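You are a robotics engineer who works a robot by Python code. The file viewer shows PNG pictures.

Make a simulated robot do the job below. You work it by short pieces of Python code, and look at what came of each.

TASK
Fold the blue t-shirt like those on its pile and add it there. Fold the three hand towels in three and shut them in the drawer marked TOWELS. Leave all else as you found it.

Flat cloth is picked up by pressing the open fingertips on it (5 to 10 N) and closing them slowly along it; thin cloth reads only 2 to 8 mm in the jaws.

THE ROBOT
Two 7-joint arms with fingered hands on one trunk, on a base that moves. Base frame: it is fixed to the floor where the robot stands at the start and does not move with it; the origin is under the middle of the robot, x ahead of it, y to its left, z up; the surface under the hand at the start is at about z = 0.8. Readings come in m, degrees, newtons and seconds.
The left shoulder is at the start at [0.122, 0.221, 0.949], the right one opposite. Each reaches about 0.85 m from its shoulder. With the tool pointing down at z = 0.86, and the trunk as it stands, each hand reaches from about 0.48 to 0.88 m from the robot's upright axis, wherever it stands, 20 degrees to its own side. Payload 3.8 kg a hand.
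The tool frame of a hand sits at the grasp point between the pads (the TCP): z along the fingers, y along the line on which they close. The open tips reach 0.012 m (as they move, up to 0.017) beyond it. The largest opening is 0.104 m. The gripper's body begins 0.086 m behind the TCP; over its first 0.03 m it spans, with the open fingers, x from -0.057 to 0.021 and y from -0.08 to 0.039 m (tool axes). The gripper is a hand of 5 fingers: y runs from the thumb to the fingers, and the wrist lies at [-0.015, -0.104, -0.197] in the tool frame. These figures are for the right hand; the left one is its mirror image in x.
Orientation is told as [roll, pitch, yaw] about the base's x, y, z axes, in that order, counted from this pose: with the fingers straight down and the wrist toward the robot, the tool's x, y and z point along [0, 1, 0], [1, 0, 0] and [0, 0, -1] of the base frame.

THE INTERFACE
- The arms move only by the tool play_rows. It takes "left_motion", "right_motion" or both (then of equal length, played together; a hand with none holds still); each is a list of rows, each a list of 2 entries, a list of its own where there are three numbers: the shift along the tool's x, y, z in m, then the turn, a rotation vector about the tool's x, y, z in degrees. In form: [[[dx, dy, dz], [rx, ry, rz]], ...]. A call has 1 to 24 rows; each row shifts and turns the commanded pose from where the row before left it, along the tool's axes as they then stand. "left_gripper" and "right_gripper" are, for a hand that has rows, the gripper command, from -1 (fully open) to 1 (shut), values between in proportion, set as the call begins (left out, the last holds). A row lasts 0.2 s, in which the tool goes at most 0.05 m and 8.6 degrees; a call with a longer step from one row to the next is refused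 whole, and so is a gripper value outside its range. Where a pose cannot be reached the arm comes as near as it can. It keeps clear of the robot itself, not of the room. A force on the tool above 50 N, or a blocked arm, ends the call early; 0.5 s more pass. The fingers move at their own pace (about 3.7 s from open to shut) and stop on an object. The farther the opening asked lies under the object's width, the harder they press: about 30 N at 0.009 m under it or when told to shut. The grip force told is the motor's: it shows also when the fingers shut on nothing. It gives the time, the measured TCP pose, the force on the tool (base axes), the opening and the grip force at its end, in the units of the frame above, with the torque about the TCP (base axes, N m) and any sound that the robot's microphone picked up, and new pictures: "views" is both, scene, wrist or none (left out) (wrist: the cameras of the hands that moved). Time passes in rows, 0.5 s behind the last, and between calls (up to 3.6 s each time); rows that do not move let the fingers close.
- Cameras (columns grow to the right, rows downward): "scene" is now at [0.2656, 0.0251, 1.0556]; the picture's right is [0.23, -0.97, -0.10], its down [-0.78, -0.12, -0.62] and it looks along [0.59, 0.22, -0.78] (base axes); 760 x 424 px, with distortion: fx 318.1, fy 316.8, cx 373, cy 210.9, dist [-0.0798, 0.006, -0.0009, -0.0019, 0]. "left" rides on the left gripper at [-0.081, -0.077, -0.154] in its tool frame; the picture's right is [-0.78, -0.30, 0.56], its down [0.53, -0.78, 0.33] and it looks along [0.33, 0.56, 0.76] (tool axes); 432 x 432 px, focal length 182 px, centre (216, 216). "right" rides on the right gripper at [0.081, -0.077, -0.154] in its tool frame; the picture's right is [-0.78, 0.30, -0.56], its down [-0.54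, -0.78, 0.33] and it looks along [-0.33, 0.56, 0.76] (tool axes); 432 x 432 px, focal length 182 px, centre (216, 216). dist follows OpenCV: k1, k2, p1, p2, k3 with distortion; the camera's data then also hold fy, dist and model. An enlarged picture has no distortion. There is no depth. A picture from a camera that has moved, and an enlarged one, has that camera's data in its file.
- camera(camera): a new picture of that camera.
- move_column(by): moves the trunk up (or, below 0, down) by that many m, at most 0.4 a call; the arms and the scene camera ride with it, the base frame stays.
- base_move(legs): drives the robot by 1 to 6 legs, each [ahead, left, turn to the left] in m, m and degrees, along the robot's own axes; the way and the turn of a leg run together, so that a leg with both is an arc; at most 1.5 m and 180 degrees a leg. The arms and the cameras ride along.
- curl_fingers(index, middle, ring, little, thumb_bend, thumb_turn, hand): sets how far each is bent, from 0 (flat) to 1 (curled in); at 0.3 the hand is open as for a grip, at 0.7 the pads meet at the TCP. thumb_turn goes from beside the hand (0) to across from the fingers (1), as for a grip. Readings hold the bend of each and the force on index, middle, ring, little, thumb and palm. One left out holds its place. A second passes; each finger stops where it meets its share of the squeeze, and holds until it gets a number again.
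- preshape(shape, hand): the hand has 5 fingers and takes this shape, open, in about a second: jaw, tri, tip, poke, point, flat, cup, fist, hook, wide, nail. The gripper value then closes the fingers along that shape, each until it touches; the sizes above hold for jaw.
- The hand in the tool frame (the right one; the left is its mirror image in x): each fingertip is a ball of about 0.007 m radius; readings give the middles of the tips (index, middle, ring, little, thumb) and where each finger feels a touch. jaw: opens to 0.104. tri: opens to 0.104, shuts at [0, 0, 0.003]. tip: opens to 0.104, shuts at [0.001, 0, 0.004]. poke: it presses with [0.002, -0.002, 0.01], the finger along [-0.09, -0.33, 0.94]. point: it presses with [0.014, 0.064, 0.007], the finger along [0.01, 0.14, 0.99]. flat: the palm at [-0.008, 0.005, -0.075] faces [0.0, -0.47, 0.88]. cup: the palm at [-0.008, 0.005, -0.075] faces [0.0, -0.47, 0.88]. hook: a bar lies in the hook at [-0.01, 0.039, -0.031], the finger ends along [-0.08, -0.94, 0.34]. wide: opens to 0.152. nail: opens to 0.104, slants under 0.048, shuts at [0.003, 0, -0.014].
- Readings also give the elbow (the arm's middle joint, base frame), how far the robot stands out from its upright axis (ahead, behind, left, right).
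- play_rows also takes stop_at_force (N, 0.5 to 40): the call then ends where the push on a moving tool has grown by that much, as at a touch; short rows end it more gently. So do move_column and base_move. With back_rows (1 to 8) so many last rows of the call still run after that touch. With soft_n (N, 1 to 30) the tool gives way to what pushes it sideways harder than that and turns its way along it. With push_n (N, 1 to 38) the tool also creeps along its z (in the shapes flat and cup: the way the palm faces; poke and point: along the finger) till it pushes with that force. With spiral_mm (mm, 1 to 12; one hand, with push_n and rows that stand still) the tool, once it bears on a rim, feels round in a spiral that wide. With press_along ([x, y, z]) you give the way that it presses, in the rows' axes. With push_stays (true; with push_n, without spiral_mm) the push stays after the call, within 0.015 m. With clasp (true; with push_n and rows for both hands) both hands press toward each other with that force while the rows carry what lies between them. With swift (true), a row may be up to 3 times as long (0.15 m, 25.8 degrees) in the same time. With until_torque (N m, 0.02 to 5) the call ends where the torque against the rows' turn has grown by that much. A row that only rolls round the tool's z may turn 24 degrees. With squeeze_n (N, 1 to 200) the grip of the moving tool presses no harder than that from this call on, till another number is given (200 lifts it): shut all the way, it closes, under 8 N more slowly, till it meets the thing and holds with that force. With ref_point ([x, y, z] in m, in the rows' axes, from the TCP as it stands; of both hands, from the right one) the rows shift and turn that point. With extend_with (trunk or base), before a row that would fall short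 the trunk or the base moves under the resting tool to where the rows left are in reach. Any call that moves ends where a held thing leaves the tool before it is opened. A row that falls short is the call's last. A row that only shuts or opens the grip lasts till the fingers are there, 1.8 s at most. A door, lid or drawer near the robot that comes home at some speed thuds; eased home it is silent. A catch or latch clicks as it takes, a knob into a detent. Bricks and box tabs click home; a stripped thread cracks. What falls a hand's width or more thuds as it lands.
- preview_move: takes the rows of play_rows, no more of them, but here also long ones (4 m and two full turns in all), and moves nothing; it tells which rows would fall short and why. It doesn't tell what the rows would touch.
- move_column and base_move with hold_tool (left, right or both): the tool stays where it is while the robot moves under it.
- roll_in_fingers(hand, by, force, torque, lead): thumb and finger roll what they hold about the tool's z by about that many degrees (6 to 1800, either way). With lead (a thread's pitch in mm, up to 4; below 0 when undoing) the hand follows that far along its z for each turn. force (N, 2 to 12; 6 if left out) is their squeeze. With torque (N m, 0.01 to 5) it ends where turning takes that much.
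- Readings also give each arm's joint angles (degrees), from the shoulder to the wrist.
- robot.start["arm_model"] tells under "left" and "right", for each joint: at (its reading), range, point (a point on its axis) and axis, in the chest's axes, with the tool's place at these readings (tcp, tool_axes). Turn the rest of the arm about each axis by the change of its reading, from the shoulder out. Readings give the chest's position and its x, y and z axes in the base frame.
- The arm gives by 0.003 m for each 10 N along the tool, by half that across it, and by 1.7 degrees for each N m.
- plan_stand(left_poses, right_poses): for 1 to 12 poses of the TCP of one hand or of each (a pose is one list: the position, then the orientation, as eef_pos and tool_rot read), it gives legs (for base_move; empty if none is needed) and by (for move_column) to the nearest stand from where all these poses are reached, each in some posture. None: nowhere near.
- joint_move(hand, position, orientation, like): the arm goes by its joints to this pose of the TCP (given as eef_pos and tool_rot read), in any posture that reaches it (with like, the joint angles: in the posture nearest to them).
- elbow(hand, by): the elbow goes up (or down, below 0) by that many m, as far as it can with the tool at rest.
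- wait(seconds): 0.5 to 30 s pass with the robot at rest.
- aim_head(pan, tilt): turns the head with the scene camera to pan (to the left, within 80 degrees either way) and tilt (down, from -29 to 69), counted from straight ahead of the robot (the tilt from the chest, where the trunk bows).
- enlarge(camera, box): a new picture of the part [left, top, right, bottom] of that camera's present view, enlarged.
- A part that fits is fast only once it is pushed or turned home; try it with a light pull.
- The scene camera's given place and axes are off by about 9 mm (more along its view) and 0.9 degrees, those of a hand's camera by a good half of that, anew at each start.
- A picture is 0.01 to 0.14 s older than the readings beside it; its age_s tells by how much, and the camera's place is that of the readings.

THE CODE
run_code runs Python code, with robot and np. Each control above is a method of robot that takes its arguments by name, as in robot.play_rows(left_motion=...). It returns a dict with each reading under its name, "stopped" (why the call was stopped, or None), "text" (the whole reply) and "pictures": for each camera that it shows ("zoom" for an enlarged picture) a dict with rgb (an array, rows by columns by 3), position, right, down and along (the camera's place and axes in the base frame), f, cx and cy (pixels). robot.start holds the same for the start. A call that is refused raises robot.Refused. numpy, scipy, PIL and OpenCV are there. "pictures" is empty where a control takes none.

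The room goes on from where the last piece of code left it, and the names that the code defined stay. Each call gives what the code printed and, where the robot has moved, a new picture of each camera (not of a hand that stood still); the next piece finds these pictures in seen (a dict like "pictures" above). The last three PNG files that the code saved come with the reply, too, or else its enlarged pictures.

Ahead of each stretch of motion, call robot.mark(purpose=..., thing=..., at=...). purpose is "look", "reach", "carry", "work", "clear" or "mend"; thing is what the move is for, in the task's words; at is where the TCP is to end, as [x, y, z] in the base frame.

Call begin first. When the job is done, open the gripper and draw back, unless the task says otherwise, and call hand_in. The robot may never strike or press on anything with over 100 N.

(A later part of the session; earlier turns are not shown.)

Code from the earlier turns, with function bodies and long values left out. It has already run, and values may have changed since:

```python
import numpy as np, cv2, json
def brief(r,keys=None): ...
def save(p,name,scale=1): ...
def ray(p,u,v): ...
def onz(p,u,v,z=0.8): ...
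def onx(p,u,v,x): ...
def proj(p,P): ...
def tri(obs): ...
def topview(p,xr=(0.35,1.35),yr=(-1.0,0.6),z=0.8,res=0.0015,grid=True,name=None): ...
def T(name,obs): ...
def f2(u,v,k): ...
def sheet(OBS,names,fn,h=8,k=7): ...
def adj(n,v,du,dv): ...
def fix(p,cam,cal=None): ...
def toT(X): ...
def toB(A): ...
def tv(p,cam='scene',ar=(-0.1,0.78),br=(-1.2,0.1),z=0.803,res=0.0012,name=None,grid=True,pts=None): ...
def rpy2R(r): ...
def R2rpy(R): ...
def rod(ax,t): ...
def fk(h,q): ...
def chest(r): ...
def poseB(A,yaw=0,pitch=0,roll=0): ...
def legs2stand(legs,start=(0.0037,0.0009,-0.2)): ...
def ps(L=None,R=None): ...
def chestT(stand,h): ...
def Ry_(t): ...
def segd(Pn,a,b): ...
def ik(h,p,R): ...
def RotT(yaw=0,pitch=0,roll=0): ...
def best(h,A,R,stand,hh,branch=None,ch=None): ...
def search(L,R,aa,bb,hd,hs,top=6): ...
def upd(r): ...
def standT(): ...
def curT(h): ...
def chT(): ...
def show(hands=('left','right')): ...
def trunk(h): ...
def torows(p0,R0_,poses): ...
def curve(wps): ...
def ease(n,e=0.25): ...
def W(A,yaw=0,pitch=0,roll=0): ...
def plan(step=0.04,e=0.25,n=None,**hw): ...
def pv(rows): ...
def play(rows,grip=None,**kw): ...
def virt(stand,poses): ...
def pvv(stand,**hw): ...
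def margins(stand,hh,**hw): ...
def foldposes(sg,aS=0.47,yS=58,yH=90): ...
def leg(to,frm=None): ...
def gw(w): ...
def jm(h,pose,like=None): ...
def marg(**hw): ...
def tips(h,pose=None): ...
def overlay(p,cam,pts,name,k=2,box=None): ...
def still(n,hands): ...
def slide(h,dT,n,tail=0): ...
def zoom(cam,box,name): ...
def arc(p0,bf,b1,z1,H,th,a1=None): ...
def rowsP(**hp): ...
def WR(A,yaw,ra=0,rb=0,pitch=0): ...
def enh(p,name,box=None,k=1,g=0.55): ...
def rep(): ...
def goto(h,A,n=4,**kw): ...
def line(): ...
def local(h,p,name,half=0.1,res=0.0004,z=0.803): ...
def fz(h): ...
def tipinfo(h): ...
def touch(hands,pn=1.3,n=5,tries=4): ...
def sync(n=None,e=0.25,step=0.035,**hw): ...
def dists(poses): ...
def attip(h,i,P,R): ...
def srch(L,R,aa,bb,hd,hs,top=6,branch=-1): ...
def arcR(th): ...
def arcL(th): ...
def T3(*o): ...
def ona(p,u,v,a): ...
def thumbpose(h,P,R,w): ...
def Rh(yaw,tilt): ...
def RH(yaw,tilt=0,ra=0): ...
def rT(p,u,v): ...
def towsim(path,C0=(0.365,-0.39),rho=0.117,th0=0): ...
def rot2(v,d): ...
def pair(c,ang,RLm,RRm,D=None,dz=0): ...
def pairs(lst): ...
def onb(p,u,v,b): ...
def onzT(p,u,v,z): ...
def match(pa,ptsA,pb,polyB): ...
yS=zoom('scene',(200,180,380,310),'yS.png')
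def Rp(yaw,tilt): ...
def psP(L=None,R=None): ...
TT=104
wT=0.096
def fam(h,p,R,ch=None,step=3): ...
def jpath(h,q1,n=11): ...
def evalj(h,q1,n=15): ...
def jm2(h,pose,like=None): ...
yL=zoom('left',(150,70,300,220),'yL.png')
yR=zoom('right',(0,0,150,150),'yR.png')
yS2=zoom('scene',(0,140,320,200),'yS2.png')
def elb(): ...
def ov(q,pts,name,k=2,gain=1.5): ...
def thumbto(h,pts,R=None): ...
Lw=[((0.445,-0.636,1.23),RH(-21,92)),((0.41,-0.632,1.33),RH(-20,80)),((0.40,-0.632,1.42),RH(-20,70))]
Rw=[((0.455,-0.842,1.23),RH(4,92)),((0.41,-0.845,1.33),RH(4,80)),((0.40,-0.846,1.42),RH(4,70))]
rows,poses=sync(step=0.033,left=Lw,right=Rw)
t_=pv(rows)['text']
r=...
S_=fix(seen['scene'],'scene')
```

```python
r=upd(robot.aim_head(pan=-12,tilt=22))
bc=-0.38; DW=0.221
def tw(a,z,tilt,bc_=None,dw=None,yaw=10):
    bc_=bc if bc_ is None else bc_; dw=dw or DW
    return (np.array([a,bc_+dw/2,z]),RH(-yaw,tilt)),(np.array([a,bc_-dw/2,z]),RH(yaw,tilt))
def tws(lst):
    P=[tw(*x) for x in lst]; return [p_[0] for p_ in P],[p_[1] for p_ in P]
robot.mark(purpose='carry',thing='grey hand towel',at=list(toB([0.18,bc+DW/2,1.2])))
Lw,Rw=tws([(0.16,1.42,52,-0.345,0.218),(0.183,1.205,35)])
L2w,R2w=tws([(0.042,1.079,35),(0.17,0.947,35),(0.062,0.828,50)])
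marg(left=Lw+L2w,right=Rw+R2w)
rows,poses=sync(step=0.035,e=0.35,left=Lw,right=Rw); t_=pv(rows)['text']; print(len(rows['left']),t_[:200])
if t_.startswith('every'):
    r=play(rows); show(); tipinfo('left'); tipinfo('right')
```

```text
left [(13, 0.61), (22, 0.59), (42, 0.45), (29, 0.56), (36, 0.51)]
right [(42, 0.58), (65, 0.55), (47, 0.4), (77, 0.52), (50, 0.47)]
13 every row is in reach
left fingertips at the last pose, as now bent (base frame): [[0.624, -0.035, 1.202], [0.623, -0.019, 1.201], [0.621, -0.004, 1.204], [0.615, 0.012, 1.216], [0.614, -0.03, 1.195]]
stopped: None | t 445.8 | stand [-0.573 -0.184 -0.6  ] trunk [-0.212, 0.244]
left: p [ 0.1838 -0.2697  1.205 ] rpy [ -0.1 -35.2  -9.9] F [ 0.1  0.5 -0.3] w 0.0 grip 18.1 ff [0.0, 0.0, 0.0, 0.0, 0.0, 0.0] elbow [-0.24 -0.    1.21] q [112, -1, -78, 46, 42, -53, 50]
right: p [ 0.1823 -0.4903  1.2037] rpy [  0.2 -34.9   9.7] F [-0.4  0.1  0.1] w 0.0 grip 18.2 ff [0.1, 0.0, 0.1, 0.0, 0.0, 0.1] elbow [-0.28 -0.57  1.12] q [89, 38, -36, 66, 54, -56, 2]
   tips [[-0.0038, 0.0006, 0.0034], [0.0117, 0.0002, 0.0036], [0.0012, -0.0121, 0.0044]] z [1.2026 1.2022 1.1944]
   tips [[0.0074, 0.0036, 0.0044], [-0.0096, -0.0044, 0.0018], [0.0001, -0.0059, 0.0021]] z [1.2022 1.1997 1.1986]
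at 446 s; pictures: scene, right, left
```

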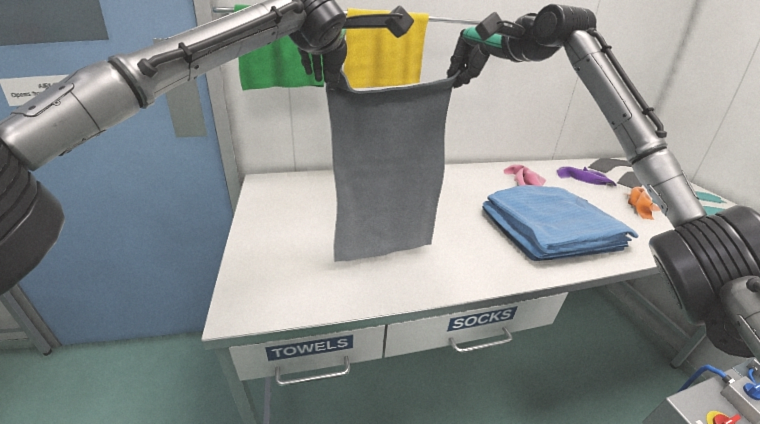

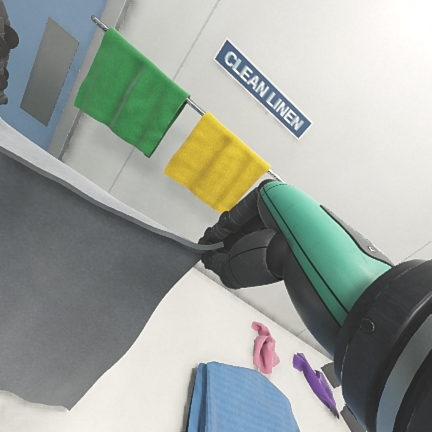

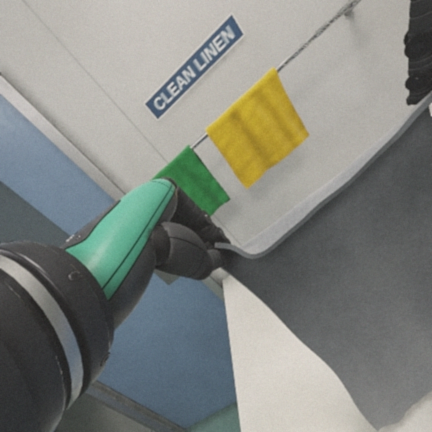

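```python
S_=fix(seen['scene'],'scene');L_=fix(seen['left'],'left');R_=fix(seen['right'],'right')
print('BL',T3((S_,335,261),(L_,380,429)),'BR',T3((S_,431,244),(R_,69,410)))
zs=zoom('scene',(310,200,470,290),'zs.png')
```

```text
BL (array([ 0.1497, -0.2605,  0.8223]), [0.0033, 0.0033]) BR (array([ 0.1693, -0.4954,  0.8271]), [0.0006, 0.0006])
at 447 s; pictures: zs.png
```

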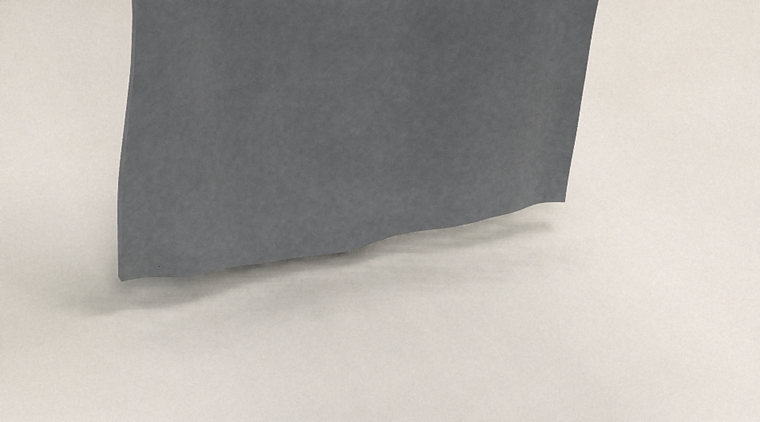

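```python
robot.mark(purpose='work',thing='grey hand towel',at=list(toB([0.062,bc+DW/2,0.83])))
Lw,Rw=tws([(0.178,1.187,35),(0.15,1.172,35),(0.10,1.132,35),(0.04,1.075,35)])
rows,poses=sync(step=0.016,e=0.2,left=Lw,right=Rw); print(len(rows['left']))
r=play(rows); show()
zs=zoom('scene',(300,190,480,320),'zs.png')
```

```text
13
stopped: None | t 449.6 | stand [-0.573 -0.184 -0.6  ] trunk [-0.212, 0.244]
left: p [ 0.0396 -0.2692  1.0751] rpy [  0.  -35.   -9.9] F [0.4 0.6 0. ] w 0.0 grip 17.7 ff [0.0, 0.0, 0.0, 0.0, 0.0, 0.0] elbow [-0.23  0.1   1.15] q [103, 19, -87, 100, 24, -74, 80]
right: p [ 0.0401 -0.4913  1.076 ] rpy [  0.  -35.1  10.3] F [-0.4  0.2 -0.1] w 0.0 grip 18.0 ff [0.0, 0.1, 0.1, 0.1, 0.0, 0.1] elbow [-0.43 -0.68  1.07] q [51, 72, -28, 113, 52, -43, 30]
at 450 s; pictures: scene, right, left, zs.png
```

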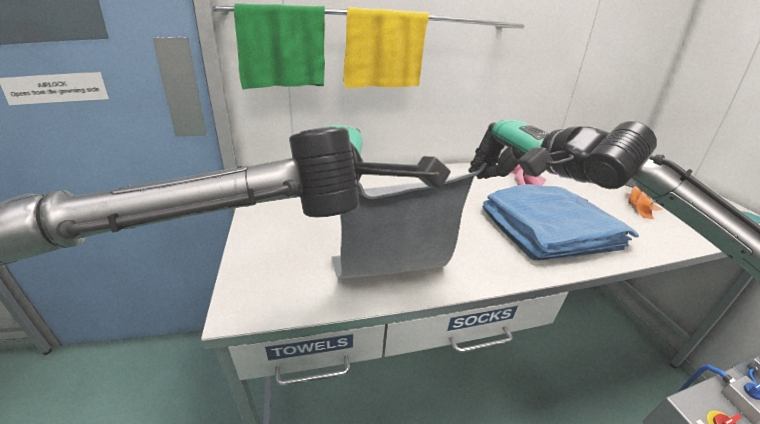

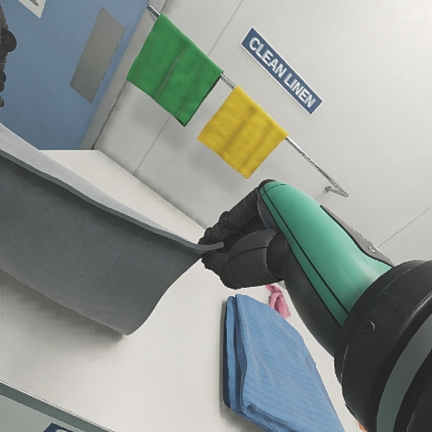

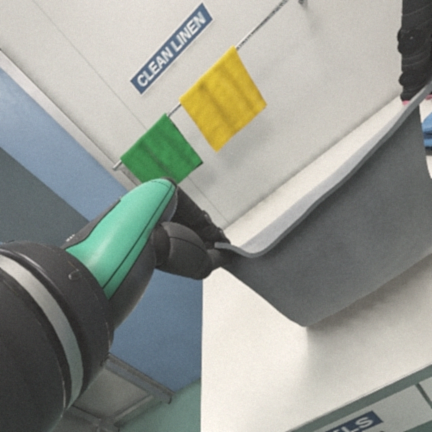

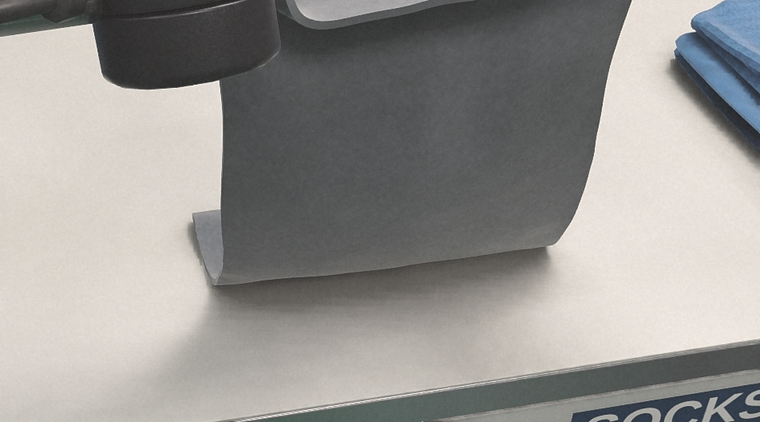

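```python
S_=fix(zs,'scene'); tl_=onzT(S_,193,214,0.803); print('tail corner',tl_,'bend',onzT(S_,216,285,0.81),onzT(S_,552,246,0.81))
a1=float(tl_[0]); print('shift',a1-0.178)
```

```text
tail corner [ 0.188 -0.254  0.803] bend [ 0.102 -0.26   0.81 ] [ 0.1   -0.503  0.81 ]
shift 0.010000000000000009
at 450 s; pictures: none, as the robot has not moved
```

```python
Lw,Rw=tws([(0.075,1.052,35),(0.125,0.998,35),(0.180,0.942,35)])
rows,poses=sync(step=0.018,e=0.2,left=Lw,right=Rw); print(len(rows['left']))
r=play(rows); show()
zs=zoom('scene',(300,190,480,320),'zs.png')
p=robot.camera(camera='scene')['pictures']['scene']; tv(p,ar=(-0.05,0.4),br=(-0.7,-0.1),z=0.808,res=0.0008,name='top.png');
```

```text
11
stopped: None | t 454.3 | stand [-0.573 -0.184 -0.6  ] trunk [-0.212, 0.244]
left: p [ 0.18   -0.2687  0.9414] rpy [ -0.1 -34.9  -9.8] F [ 0.2  0.4 -0.3] w 0.0 grip 17.6 ff [0.0, 0.0, 0.0, 0.0, 0.0, 0.0] elbow [-0.23  0.03  1.09] q [90, 4, -92, 58, 13, -45, 82]
right: p [ 0.1807 -0.4908  0.9423] rpy [ -0.1 -34.8  10.1] F [-0.4  0.5  0.1] w 0.0 grip 17.5 ff [0.0, 0.1, 0.0, 0.1, 0.0, 0.1] elbow [-0.34 -0.6   1.01] q [59, 44, -40, 74, 49, -28, 9]
at 454 s; pictures: scene, right, left, zs.png, top.png
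```

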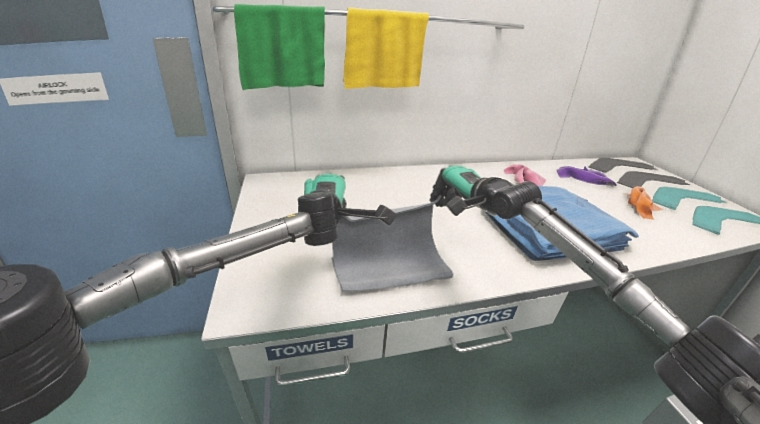

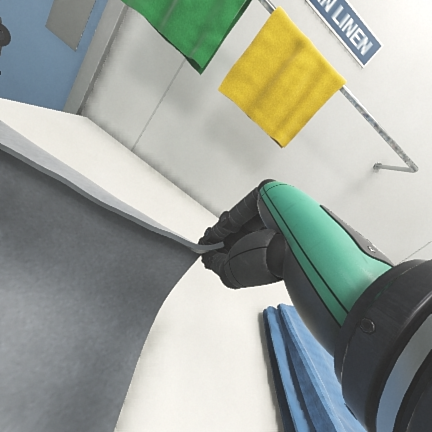

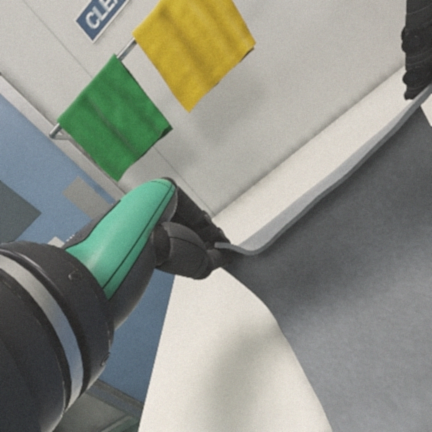

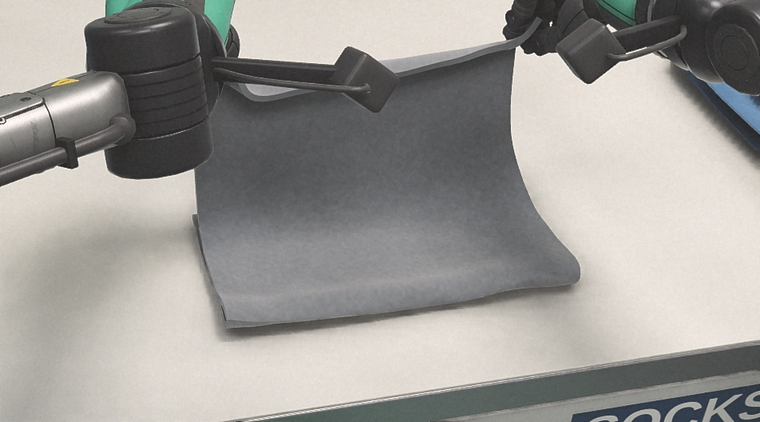

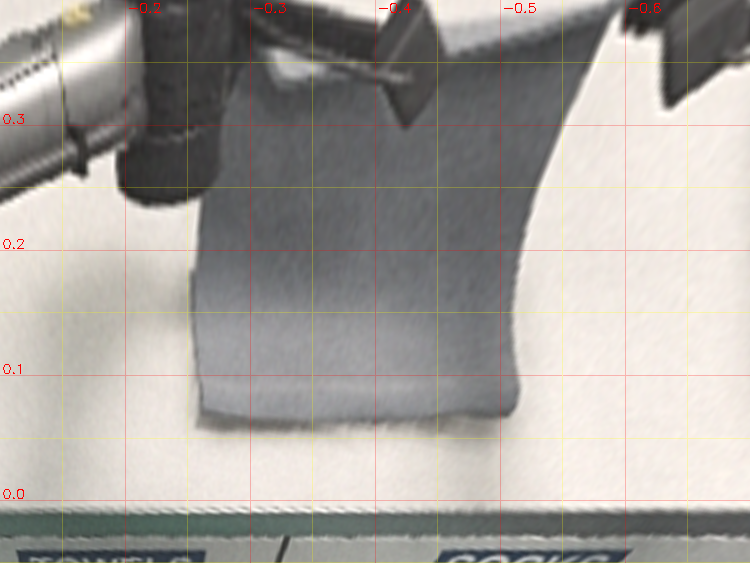

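```python
Lw,Rw=tws([(0.158,0.915,37),(0.115,0.872,44),(0.080,0.837,52)])
rows,poses=sync(step=0.016,e=0.2,left=Lw,right=Rw); print(len(rows['left']))
r=play(rows); show()
zs=zoom('scene',(300,200,480,320),'zs.png')
```

```text
10
stopped: None | t 457.4 | stand [-0.573 -0.184 -0.6  ] trunk [-0.212, 0.244]
left: p [ 0.0799 -0.269   0.8374] rpy [  0.1 -51.7 -10.2] F [0.7 1.1 0. ] w 0.0 grip 18.0 ff [0.1, 0.1, 0.0, 0.0, 0.1, 0.0] elbow [-0.25  0.06  1.01] q [74, 11, -102, 77, -30, -64, 113]
right: p [ 0.0797 -0.4906  0.8365] rpy [ -0.2 -52.1  10. ] F [-0.4 -0.3  0.1] w 0.0 grip 18.3 ff [0.1, 0.1, 0.0, 0.0, 0.0, 0.0] elbow [-0.46 -0.58  0.9 ] q [17, 38, -14, 90, 18, 0, 21]
at 457 s; pictures: scene, right, left, zs.png
```

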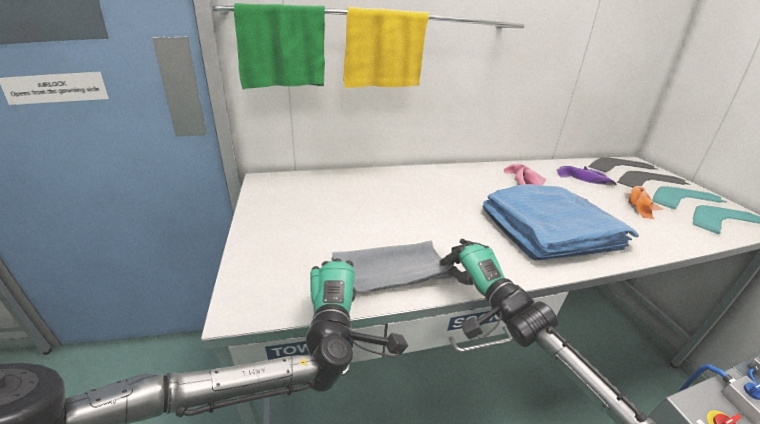

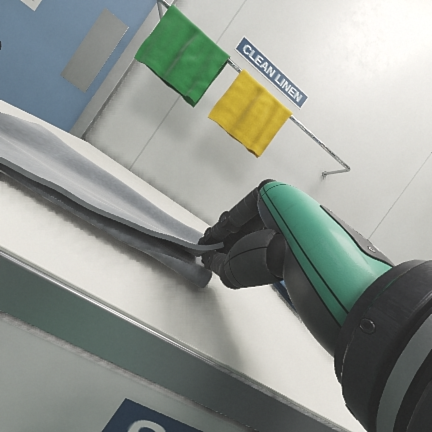

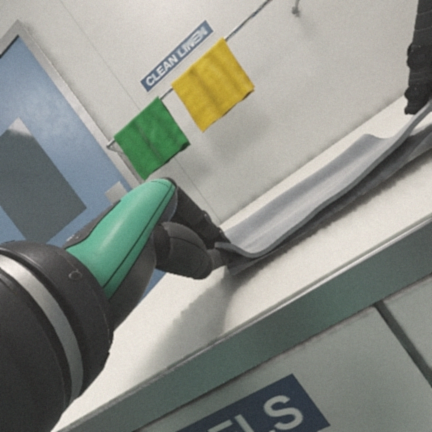

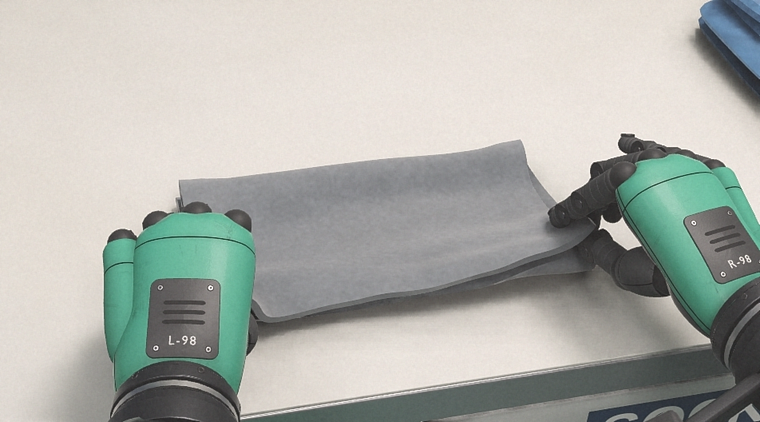

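```python
S_=fix(zs,'scene')
for z in(0.815,0.825,0.835): print(z,'far L',onzT(S_,179,181,z),'far mid',onzT(S_,350,165,z),'far R',onzT(S_,520,141,z),'edge mid',onzT(S_,420,292,z),'edge L',onzT(S_,270,320,z))
print('tail',onzT(S_,175,200,0.803),'near fold R',onzT(S_,560,274,0.806))
R_=fix(seen['right'],'right'); L_=fix(seen['left'],'left'); print('far R',T3((S_,520,141),(L_,366,135)),'far L',T3((S_,179,181),(R_,3,113)))
```

```text
0.815 far L [ 0.189 -0.255  0.815] far mid [ 0.187 -0.376  0.815] far R [ 0.194 -0.507  0.815] edge mid [ 0.057 -0.387  0.815] edge L [ 0.051 -0.293  0.815]
0.825 far L [ 0.177 -0.254  0.825] far mid [ 0.175 -0.372  0.825] far R [ 0.182 -0.5    0.825] edge mid [ 0.048 -0.383  0.825] edge L [ 0.041 -0.291  0.825]
0.835 far L [ 0.164 -0.253  0.835] far mid [ 0.162 -0.368  0.835] far R [ 0.169 -0.494  0.835] edge mid [ 0.038 -0.379  0.835] edge L [ 0.032 -0.289  0.835]
tail [ 0.184 -0.252  0.803] near fold R [ 0.066 -0.484  0.806]
far R (array([ 0.1766, -0.4977,  0.8291]), [0.0001, 0.0001]) far L (array([ 0.1363, -0.2437,  0.8377]), [0.0168, 0.0168])
at 457 s; pictures: none, as the robot has not moved
```

```python
S_=fix(yS2,'scene');L_=fix(yL,'left');R_=fix(yR,'right'); S0=fix(yS,'scene')
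print('yellow front R',T3((S_,699,250),(L_,403,205),(R_,126,371)),T3((S_,699,250),(R_,126,371)))
print('yellow back R',T3((S_,700,254),(L_,398,224),(R_,137,391)),T3((S_,700,254),(R_,137,391)))
print('yellow front L',T3((S_,355,248),(L_,165,357)),T3((S0,228,380),(L_,165,357)))
print('green R front/back',ona(S_,261,226,0.575),ona(S_,279,243,0.595))
Y1=(-0.258,-0.468,0)
for hh in(0.03,0.06,0.09):
    margins(Y1,hh,left=[thumbpose('left',(0.585,-0.365,1.125),RH(-y,104),0.096) for y in(10,15,22)]+[((0.40,-0.36,1.48),RH(-15,70))])
```

```text
yellow front R (array([ 0.5741, -0.5694,  1.1281]), [0.0053, 0.0035, 0.0038]) (array([ 0.5598, -0.575 ,  1.1258]), [0.0021, 0.0021])
yellow back R (array([ 0.5925, -0.5689,  1.1247]), [0.0061, 0.0031, 0.0044]) (array([ 0.5751, -0.5751,  1.1228]), [0.0028, 0.0028])
yellow front L (array([ 0.5438, -0.3555,  1.1165]), [0.0033, 0.0033]) (array([ 0.5541, -0.352 ,  1.1206]), [0.0066, 0.0066])
green R front/back [ 0.575  -0.2814  1.1331] [ 0.595  -0.2806  1.1226]
left [(47, 0.57), (47, 0.57), (40, 0.58), (32, 0.58)]
left [(37, 0.58), (34, 0.59), (27, 0.59), (39, 0.56)]
left [(23, 0.6), (20, 0.6), (13, 0.61), (46, 0.54)]
at 457 s; pictures: none, as the robot has not moved
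```

```python
pL,RL=curT('left'); pR,RR=curT('right')
def pre(bL,bR,a=0.52,z=1.092,yaw=12):
    return thumbpose('left',(a,bL,z),RH(-yaw,TT),wT),thumbpose('right',(a,bR,z),RH(yaw,TT),wT)
YL,YR=pre(-0.374,-0.552)
up=np.array([0,0,0.10])
wl=virt(Y1,[(YL[0]+up,YL[1])])[0]; wr=virt(Y1,[(YR[0]+up,YR[1])])[0]
robot.mark(purpose='clear',thing='grey hand towel',at=list(toB(wl[0])))
steps=((0,0.001),(-0.002,0.003),(-0.007,0.005),(-0.016,0.007),(-0.027,0.011),(-0.037,0.02))
fl=[(pL+np.array([a_,0,z_]),RL) for a_,z_ in steps]; fr_=[(pR+np.array([a_,0,z_]),RR) for a_,z_ in steps]
cl,Ll=curve([fl[-1],(pL+[-0.04,0.01,0.075],RH(-10,53)),((0.10,-0.17,1.08),RH(-11,72)),wl])
cr,Lr=curve([fr_[-1],(pR+[-0.04,0.01,0.075],RH(10,50)),((0.10,-0.38,1.08),RH(11,72)),wr])
n=14
PL=fl+[cl(t) for t in ease(n,0.2)]; PR=fr_+[cr(t) for t in ease(n,0.2)]
rows=rowsP(left=PL,right=PR)
mx=max(np.linalg.norm(r_[1]) for h in rows for r_ in rows[h]); ms=max(np.linalg.norm(r_[0]) for h in rows for r_ in rows[h]); print(len(PL),mx,ms)
marg(left=PL[::2],right=PR[::2])
t_=pv(rows)['text']; print(t_[:200])
if t_.startswith('every') and mx<8.55 and ms<0.05:
    r=play(rows,grip={'left':gw(wT),'right':gw(wT)}); show()
    zs=zoom('scene',(300,210,480,320),'zs.png')
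```

```text
20 6.072774901146921 0.04171396049286138
left [(35, 0.52), (36, 0.52), (38, 0.5), (40, 0.48), (44, 0.45), (50, 0.43), (56, 0.44), (59, 0.46), (50, 0.5), (30, 0.54)]
right [(43, 0.48), (47, 0.47), (51, 0.46), (61, 0.43), (50, 0.4), (48, 0.4), (53, 0.41), (64, 0.44), (46, 0.49), (30, 0.54)]
every row is in reach
left fingertips at the last pose, as now bent (base frame): [[0.598, 0.137, 1.248], [0.6, 0.153, 1.247], [0.597, 0.168, 1.246], [0.585, 0.184, 1.245], [0.602, 0.142, 1.236]]
righ
stopped: None | t 462.0 | stand [-0.573 -0.184 -0.6  ] trunk [-0.212, 0.244]
left: p [ 0.1897 -0.0954  1.246 ] rpy [179.4 -75.8 167.7] F [3.  0.1 1.3] w 0.0967 grip 0.1 ff [0.1, 0.1, 0.1, 0.0, 0.1, 0.0] elbow [-0.24  0.14  1.12] q [97, 27, -93, 65, -72, -60, 149]
right: p [ 0.1897 -0.2797  1.2456] rpy [ 179.3  -76.  -167.7] F [-1.2 -1.6 -1. ] w 0.0958 grip 0.1 ff [0.0, 0.0, 0.0, 0.0, 0.0, 0.0] elbow [-0.27 -0.39  0.98] q [61, -3, -11, 65, 8, 25, -1]
at 462 s; pictures: scene, right, left, zs.png
```

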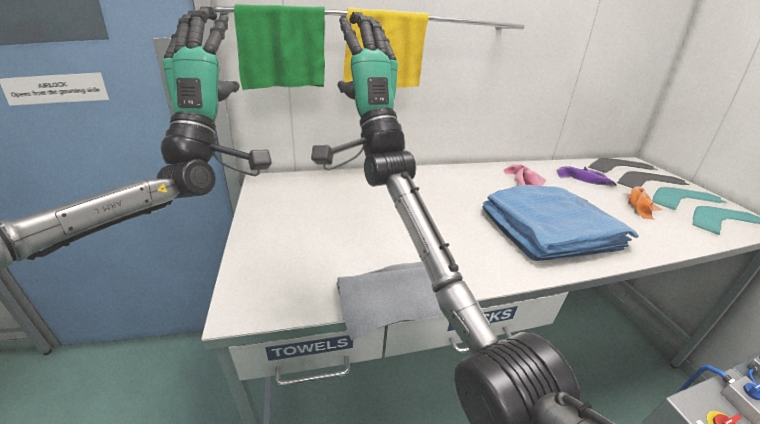

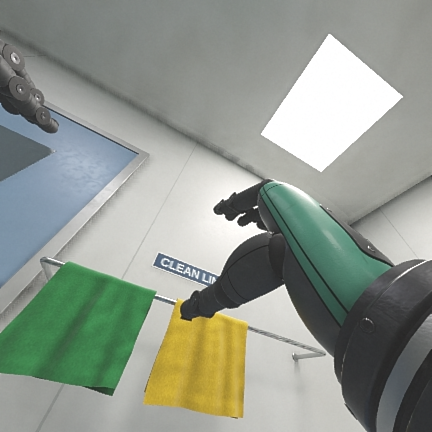

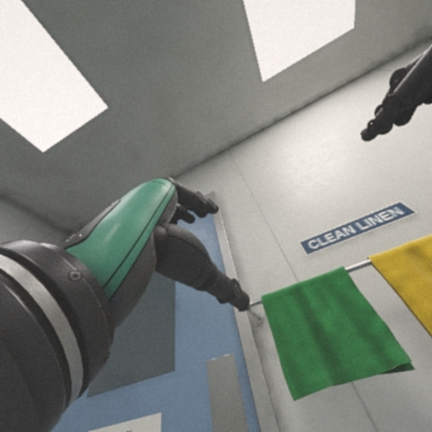

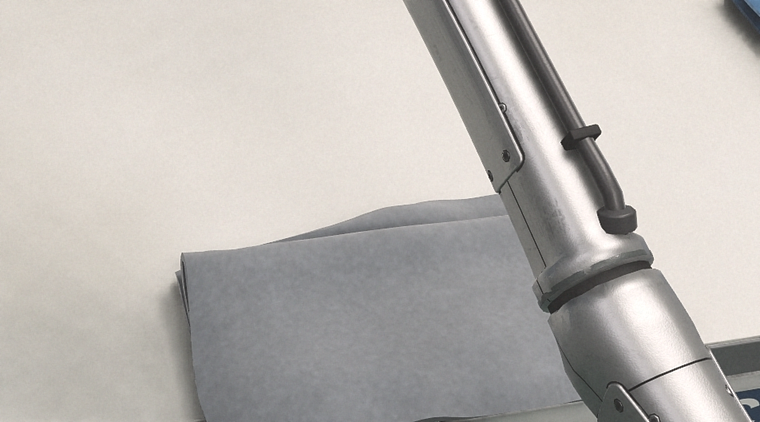

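```python
zs=zoom('scene',(320,245,470,355),'zs.png')
p=robot.camera(camera='scene')['pictures']['scene']; tv(p,ar=(-0.12,0.3),br=(-0.7,-0.1),z=0.808,res=0.0008,name='top.png');
```

```text
at 462 s; pictures: zs.png, top.png
```

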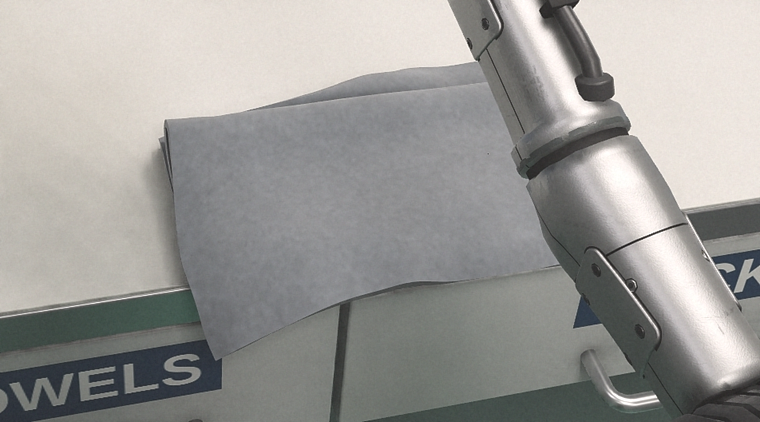

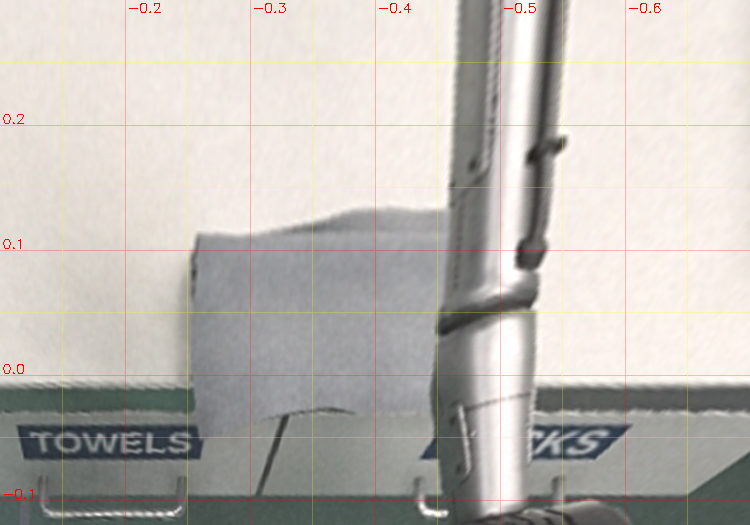

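```python
robot.mark(purpose='reach',thing='yellow hand towel',at=list(toB([0.56,-0.55,1.17])))
r=upd(robot.elbow(hand='right',by=0.15)); print(r['stopped']); show(['right'])
zs=zoom('scene',(320,245,490,355),'zs.png')
p=robot.camera(camera='scene')['pictures']['scene']; tv(p,ar=(-0.12,0.3),br=(-0.7,-0.1),z=0.808,res=0.0008,name='top.png');
```

```text
None
stopped: None | t 464.6 | stand [-0.573 -0.184 -0.6  ] trunk [-0.212, 0.244]
right: p [ 0.1898 -0.2798  1.2452] rpy [-180.   -76.1 -168.4] F [-1.1 -1.6 -1. ] w 0.0958 grip 0.2 ff [0.0, 0.0, 0.1, 0.0, 0.1, 0.0] elbow [-0.25 -0.51  1.12] q [97, 26, -93, 65, 109, 60, -31]
at 465 s; pictures: scene, zs.png, top.png
```

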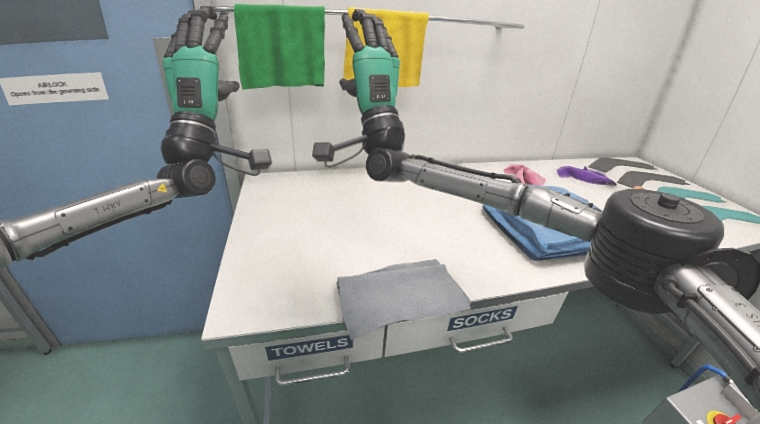

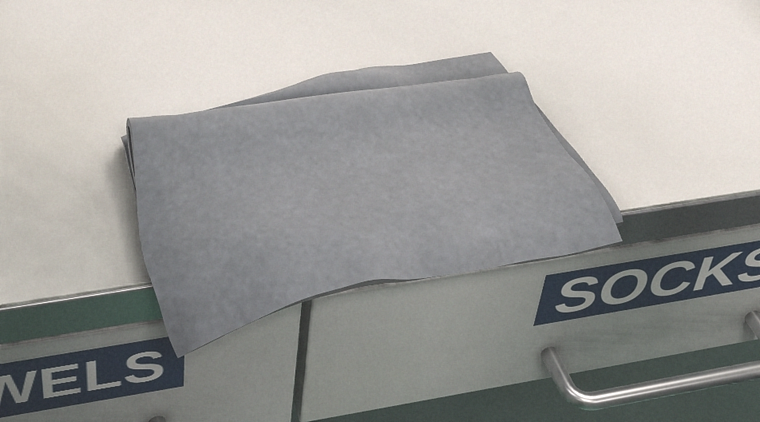

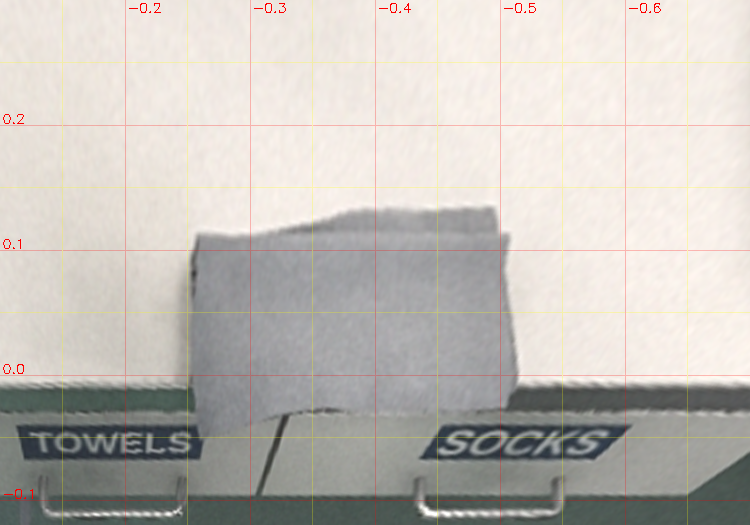

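```python
robot.mark(purpose='mend',thing='grey hand towel',at=list(toB([-0.03,-0.28,0.81])))
wG=0.056
PLpre=thumbpose('left',(-0.075,-0.281,0.762),RH(-12,70),wG); PRpre=thumbpose('right',(-0.07,-0.485,0.775),RH(8,70),wG)
rows,poses=sync(step=0.04,left=[((0.03,-0.22,1.02),RH(-12,80)),((-0.05,-0.27,0.88),RH(-12,72)),PLpre],right=[((0.03,-0.42,1.02),RH(10,80)),((-0.045,-0.475,0.885),RH(8,72)),PRpre])
t_=pv(rows)['text']; print(len(rows['left']),t_[:300])
# look ahead: lift and lay
Lw=[PLpre,((-0.02,-0.28,0.95),RH(-10,50)),((0.14,-0.09,1.21),RH(-10,25)),((0.0,-0.09,1.075),RH(-10,25)),((0.14,-0.09,0.94),RH(-10,25)),((0.04,-0.09,0.84),RH(-10,10))]
Rw=[PRpre,((-0.02,-0.485,0.95),RH(10,50)),((0.14,-0.295,1.21),RH(10,25)),((0.0,-0.295,1.075),RH(10,25)),((0.14,-0.295,0.94),RH(10,25)),((0.04,-0.295,0.84),RH(10,10))]
rr=rowsP(left=Lw,right=Rw); print(robot.preview_move(left_motion=rr['left'],right_motion=rr['right'])['text'][:400])
```

```text
15 every row is in reach
left fingertips at the last pose, as now bent (base frame): [[0.401, -0.095, 0.842], [0.402, -0.078, 0.846], [0.399, -0.061, 0.847], [0.382, -0.047, 0.851], [0.363, -0.088, 0.742]]
right fingertips at the last pose, as now bent (base frame): [[0.438, -0.272, 0.857], [0.443, -0.
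every row is in reach
left fingertips at the last pose, as now bent (base frame): [[0.499, 0.114, 0.844], [0.503, 0.131, 0.846], [0.502, 0.148, 0.849], [0.497, 0.162, 0.866], [0.394, 0.12, 0.827]]
right fingertips at the last pose, as now bent (base frame): [[0.532, -0.057, 0.844], [0.539, -0.073, 0.846], [0.544, -0.088, 0.849], [0.546, -0.103, 0.866], [0.433, -0.1, 0.828]]
at 465 s; pictures: scene
```

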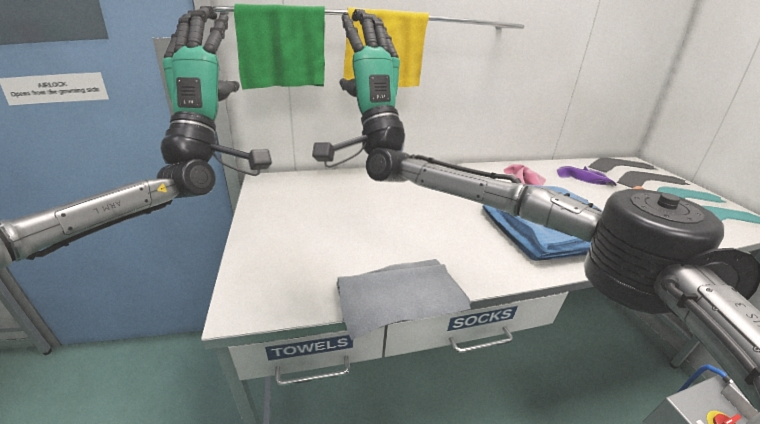

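```python
r=play(rows,grip={'left':gw(wG),'right':gw(wG)}); show()
aL=zoom('left',(170,170,350,350),'aL.png'); aR=zoom('right',(80,170,260,350),'aR.png'); aS=zoom('scene',(320,255,490,365),'aS.png')
ov(fix(aL,'left'),tips('left')[[0,4]],'aL.png',k=1.6,gain=2); ov(fix(aR,'right'),tips('right')[[0,4]],'aR.png',k=1.6,gain=1.6)
```

```text
stopped: None | t 468.1 | stand [-0.573 -0.184 -0.6  ] trunk [-0.212, 0.244]
left: p [-0.0644 -0.2829  0.796 ] rpy [ -0.4 -70.1 -11.5] F [1.6 0.8 0.4] w 0.0555 grip 0.1 ff [0.1, 0.1, 0.0, 0.1, 0.0, 0.1] elbow [-0.3   0.06  0.93] q [58, 10, -109, 81, -62, -87, 120]
right: p [-0.0608 -0.482   0.8085] rpy [ -0.1 -70.1   8. ] F [-0.7 -1.   0.1] w 0.0558 grip 0.1 ff [0.0, 0.1, 0.0, 0.1, 0.1, 0.0] elbow [-0.41 -0.66  1.04] q [65, 67, -116, 100, 99, 79, -26]
at 468 s; pictures: scene, right, left, aS.png, aL.png, aR.png
```

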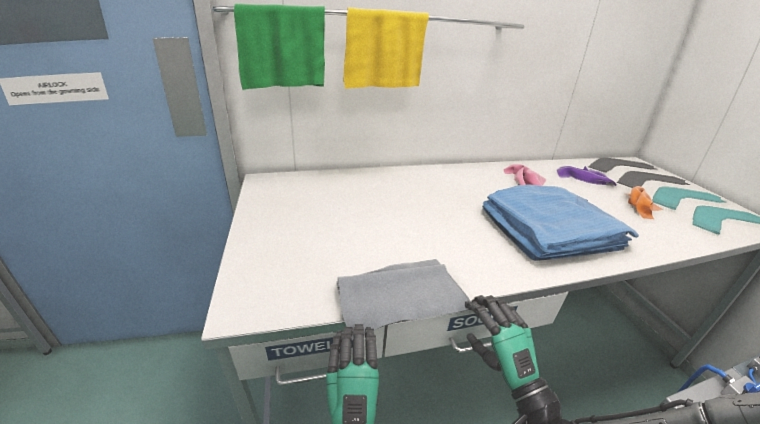

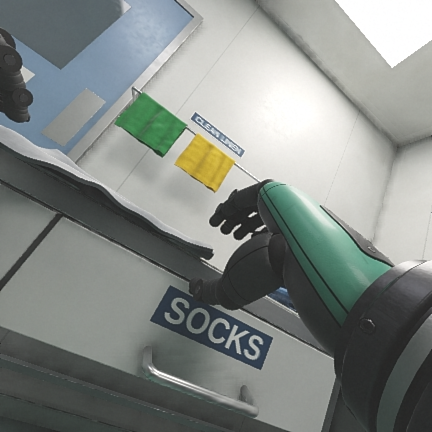

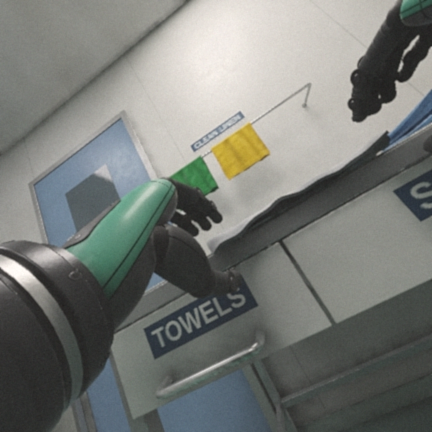

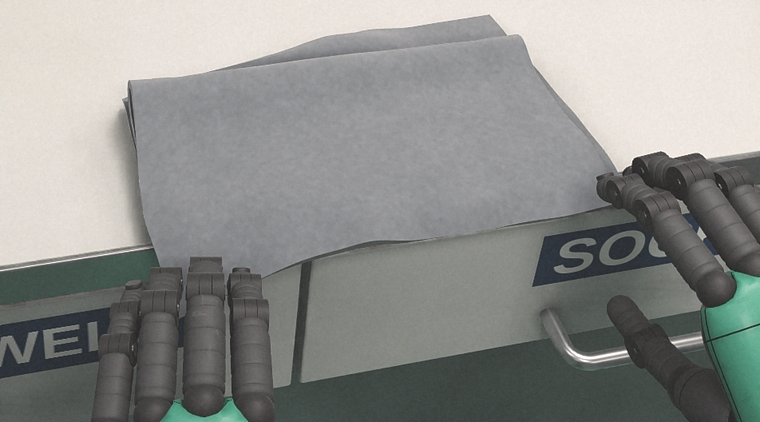

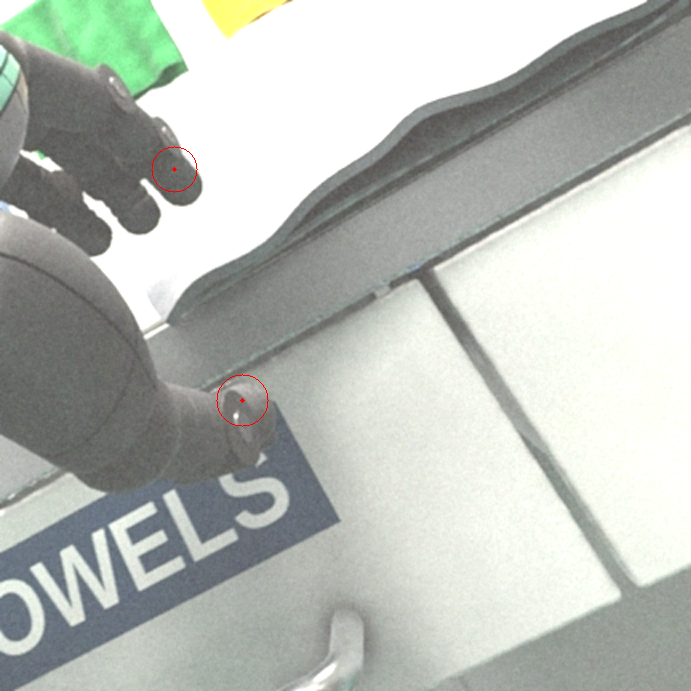

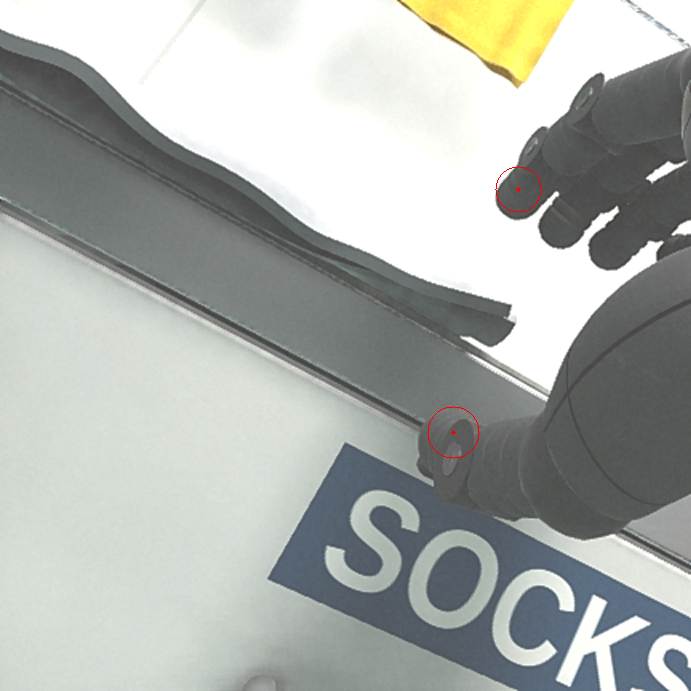

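```python
S_=fix(zs,'scene');L_=fix(aL,'left');R_=fix(aR,'right'); k=1.6
print('E1 R',T3((S_,622,241),(R_,511/k,306/k)),'fold R',T3((S_,623,221),(R_,506/k,336/k)))
print('E1 L',T3((S_,179,357),(L_,170/k,324/k)))
edge=[(179,357),(240,329),(300,303),(350,286),(385,279),(440,276),(500,267),(560,254),(622,241)]
print('E1 right part'); match(R_,[(470/k,296/k),(430/k,282/k),(380/k,262/k)],S_,edge)
print('E1 left part'); match(L_,[(200/k,278/k),(240/k,259/k),(275/k,235/k)],S_,edge)
for nm,q,uv in(('R under',R_,(440/k,322/k)),('R table',R_,(520/k,378/k)),('L table',L_,(155/k,327/k))):
    print(nm,[ona(q,*uv,a_) for a_ in(0,-0.015)])
```

```text
E1 R (array([-0.0305, -0.4978,  0.8119]), [0.004, 0.004]) fold R (array([-0.012 , -0.5082,  0.8047]), [0.0054, 0.0054])
E1 L (array([-0.0391, -0.264 ,  0.7892]), [0.0005, 0.0005])
E1 right part
(293.75, 185.0) [581. 250.] (array([-0.0281, -0.4809,  0.807 ]), [0.0003, 0.0003])
(268.75, 176.25) [558. 255.] (array([-0.0271, -0.4681,  0.8048]), [0.0001, 0.0001])
(237.5, 163.75) [528. 261.] (array([-0.0265, -0.4517,  0.8026]), [0.0002, 0.0002])
E1 left part
(125.0, 173.75) [212. 342.] (array([-0.0395, -0.2798,  0.7968]), [0.0, 0.0])
(150.0, 161.875) [235. 331.] (array([-0.0351, -0.2925,  0.7961]), [0.0003, 0.0003])
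(171.875, 146.875) [260. 320.] (array([-0.0322, -0.3056,  0.7974]), [0.0001, 0.0001])
R under [array([ 0.    , -0.4831,  0.7967]), array([-0.015 , -0.4798,  0.7962])]
R table [array([ 0.    , -0.5185,  0.7932]), array([-0.015 , -0.513 ,  0.7929])]
L table [array([ 0.    , -0.2484,  0.7951]), array([-0.015 , -0.2528,  0.7934])]
at 468 s; pictures: none, as the robot has not moved
```

```python
RLg=curT('left')[1]
PL=thumbto('left',[(-0.058,-0.283,0.768),(-0.040,-0.284,0.774),(-0.026,-0.285,0.780),(-0.023,-0.285,0.789),(-0.023,-0.285,0.797)],RH(-12,70))
r=play(rowsP(left=PL)); 
rows={'left':still(1,['left'])['left']+slide('left',np.array([-0.0225,-0.285,0.820])-curT('left')[0],9,2)}
r=play(rows,grip={'left':1},squeeze_n=18); show(['left']); tipinfo('left')
aL=zoom('left',(170,170,350,350),'aL.png'); enh(aL,'aL.png',k=1.6,g=0.7)
```

```text
stopped: None | t 474.6 | stand [-0.573 -0.184 -0.6  ] trunk [-0.212, 0.244]
left: p [-0.0233 -0.2855  0.8197] rpy [ -0.2 -70.  -11.7] F [1.6 0.8 0.2] w 0.0 grip 18.0 ff [0.0, 0.1, 0.0, 0.0, 0.0, 0.0] elbow [-0.29  0.06  0.95] q [61, 10, -106, 80, -60, -82, 120]
   tips [[-0.0037, 0.0051, 0.005], [0.0116, 0.0044, 0.0053], [0.0002, -0.0123, 0.0044]] z [0.8228 0.822  0.8066]
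at 475 s; pictures: scene, left, aL.png
```

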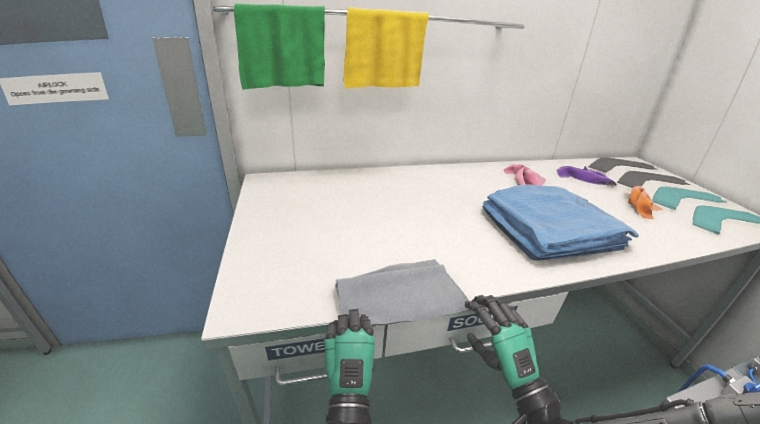

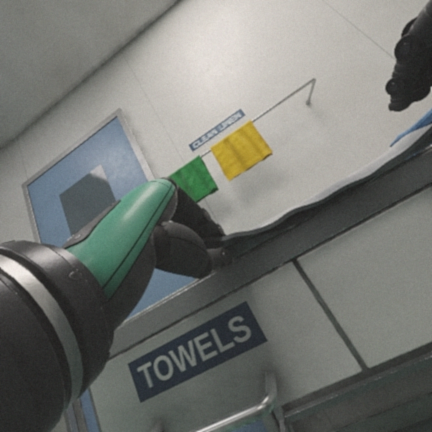

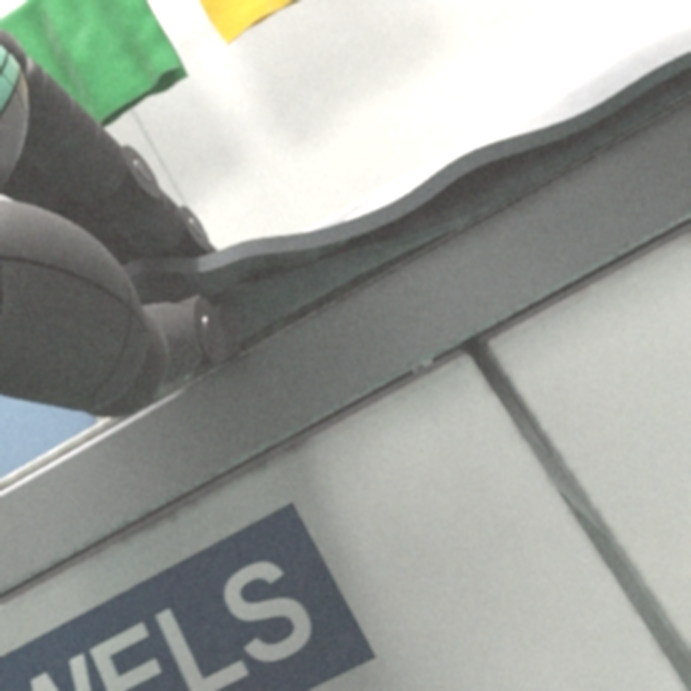

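```python
r=play({'left':slide('left',(0.010,-0.002,0.04),4)}); show(['left']); tipinfo('left')
aL=zoom('left',(170,170,350,350),'aL.png'); enh(aL,'aL.png',k=1.6,g=0.7); aR=zoom('right',(0,90,250,340),'aR.png'); enh(aR,'aR.png',k=1.6,g=0.8)
```

```text
stopped: None | t 475.9 | stand [-0.573 -0.184 -0.6  ] trunk [-0.212, 0.244]
left: p [-0.0128 -0.2878  0.8606] rpy [ -0.3 -70.  -11.6] F [ 1.4  1.1 -0.1] w 0.0 grip 17.8 ff [0.1, 0.0, 0.0, 0.1, 0.0, 0.0] elbow [-0.28  0.07  0.97] q [65, 12, -104, 86, -56, -81, 116]
   tips [[-0.0037, 0.0051, 0.005], [0.0116, 0.0044, 0.0053], [0.0002, -0.0123, 0.0044]] z [0.8637 0.8629 0.8475]
at 476 s; pictures: scene, left, aL.png, aR.png
```

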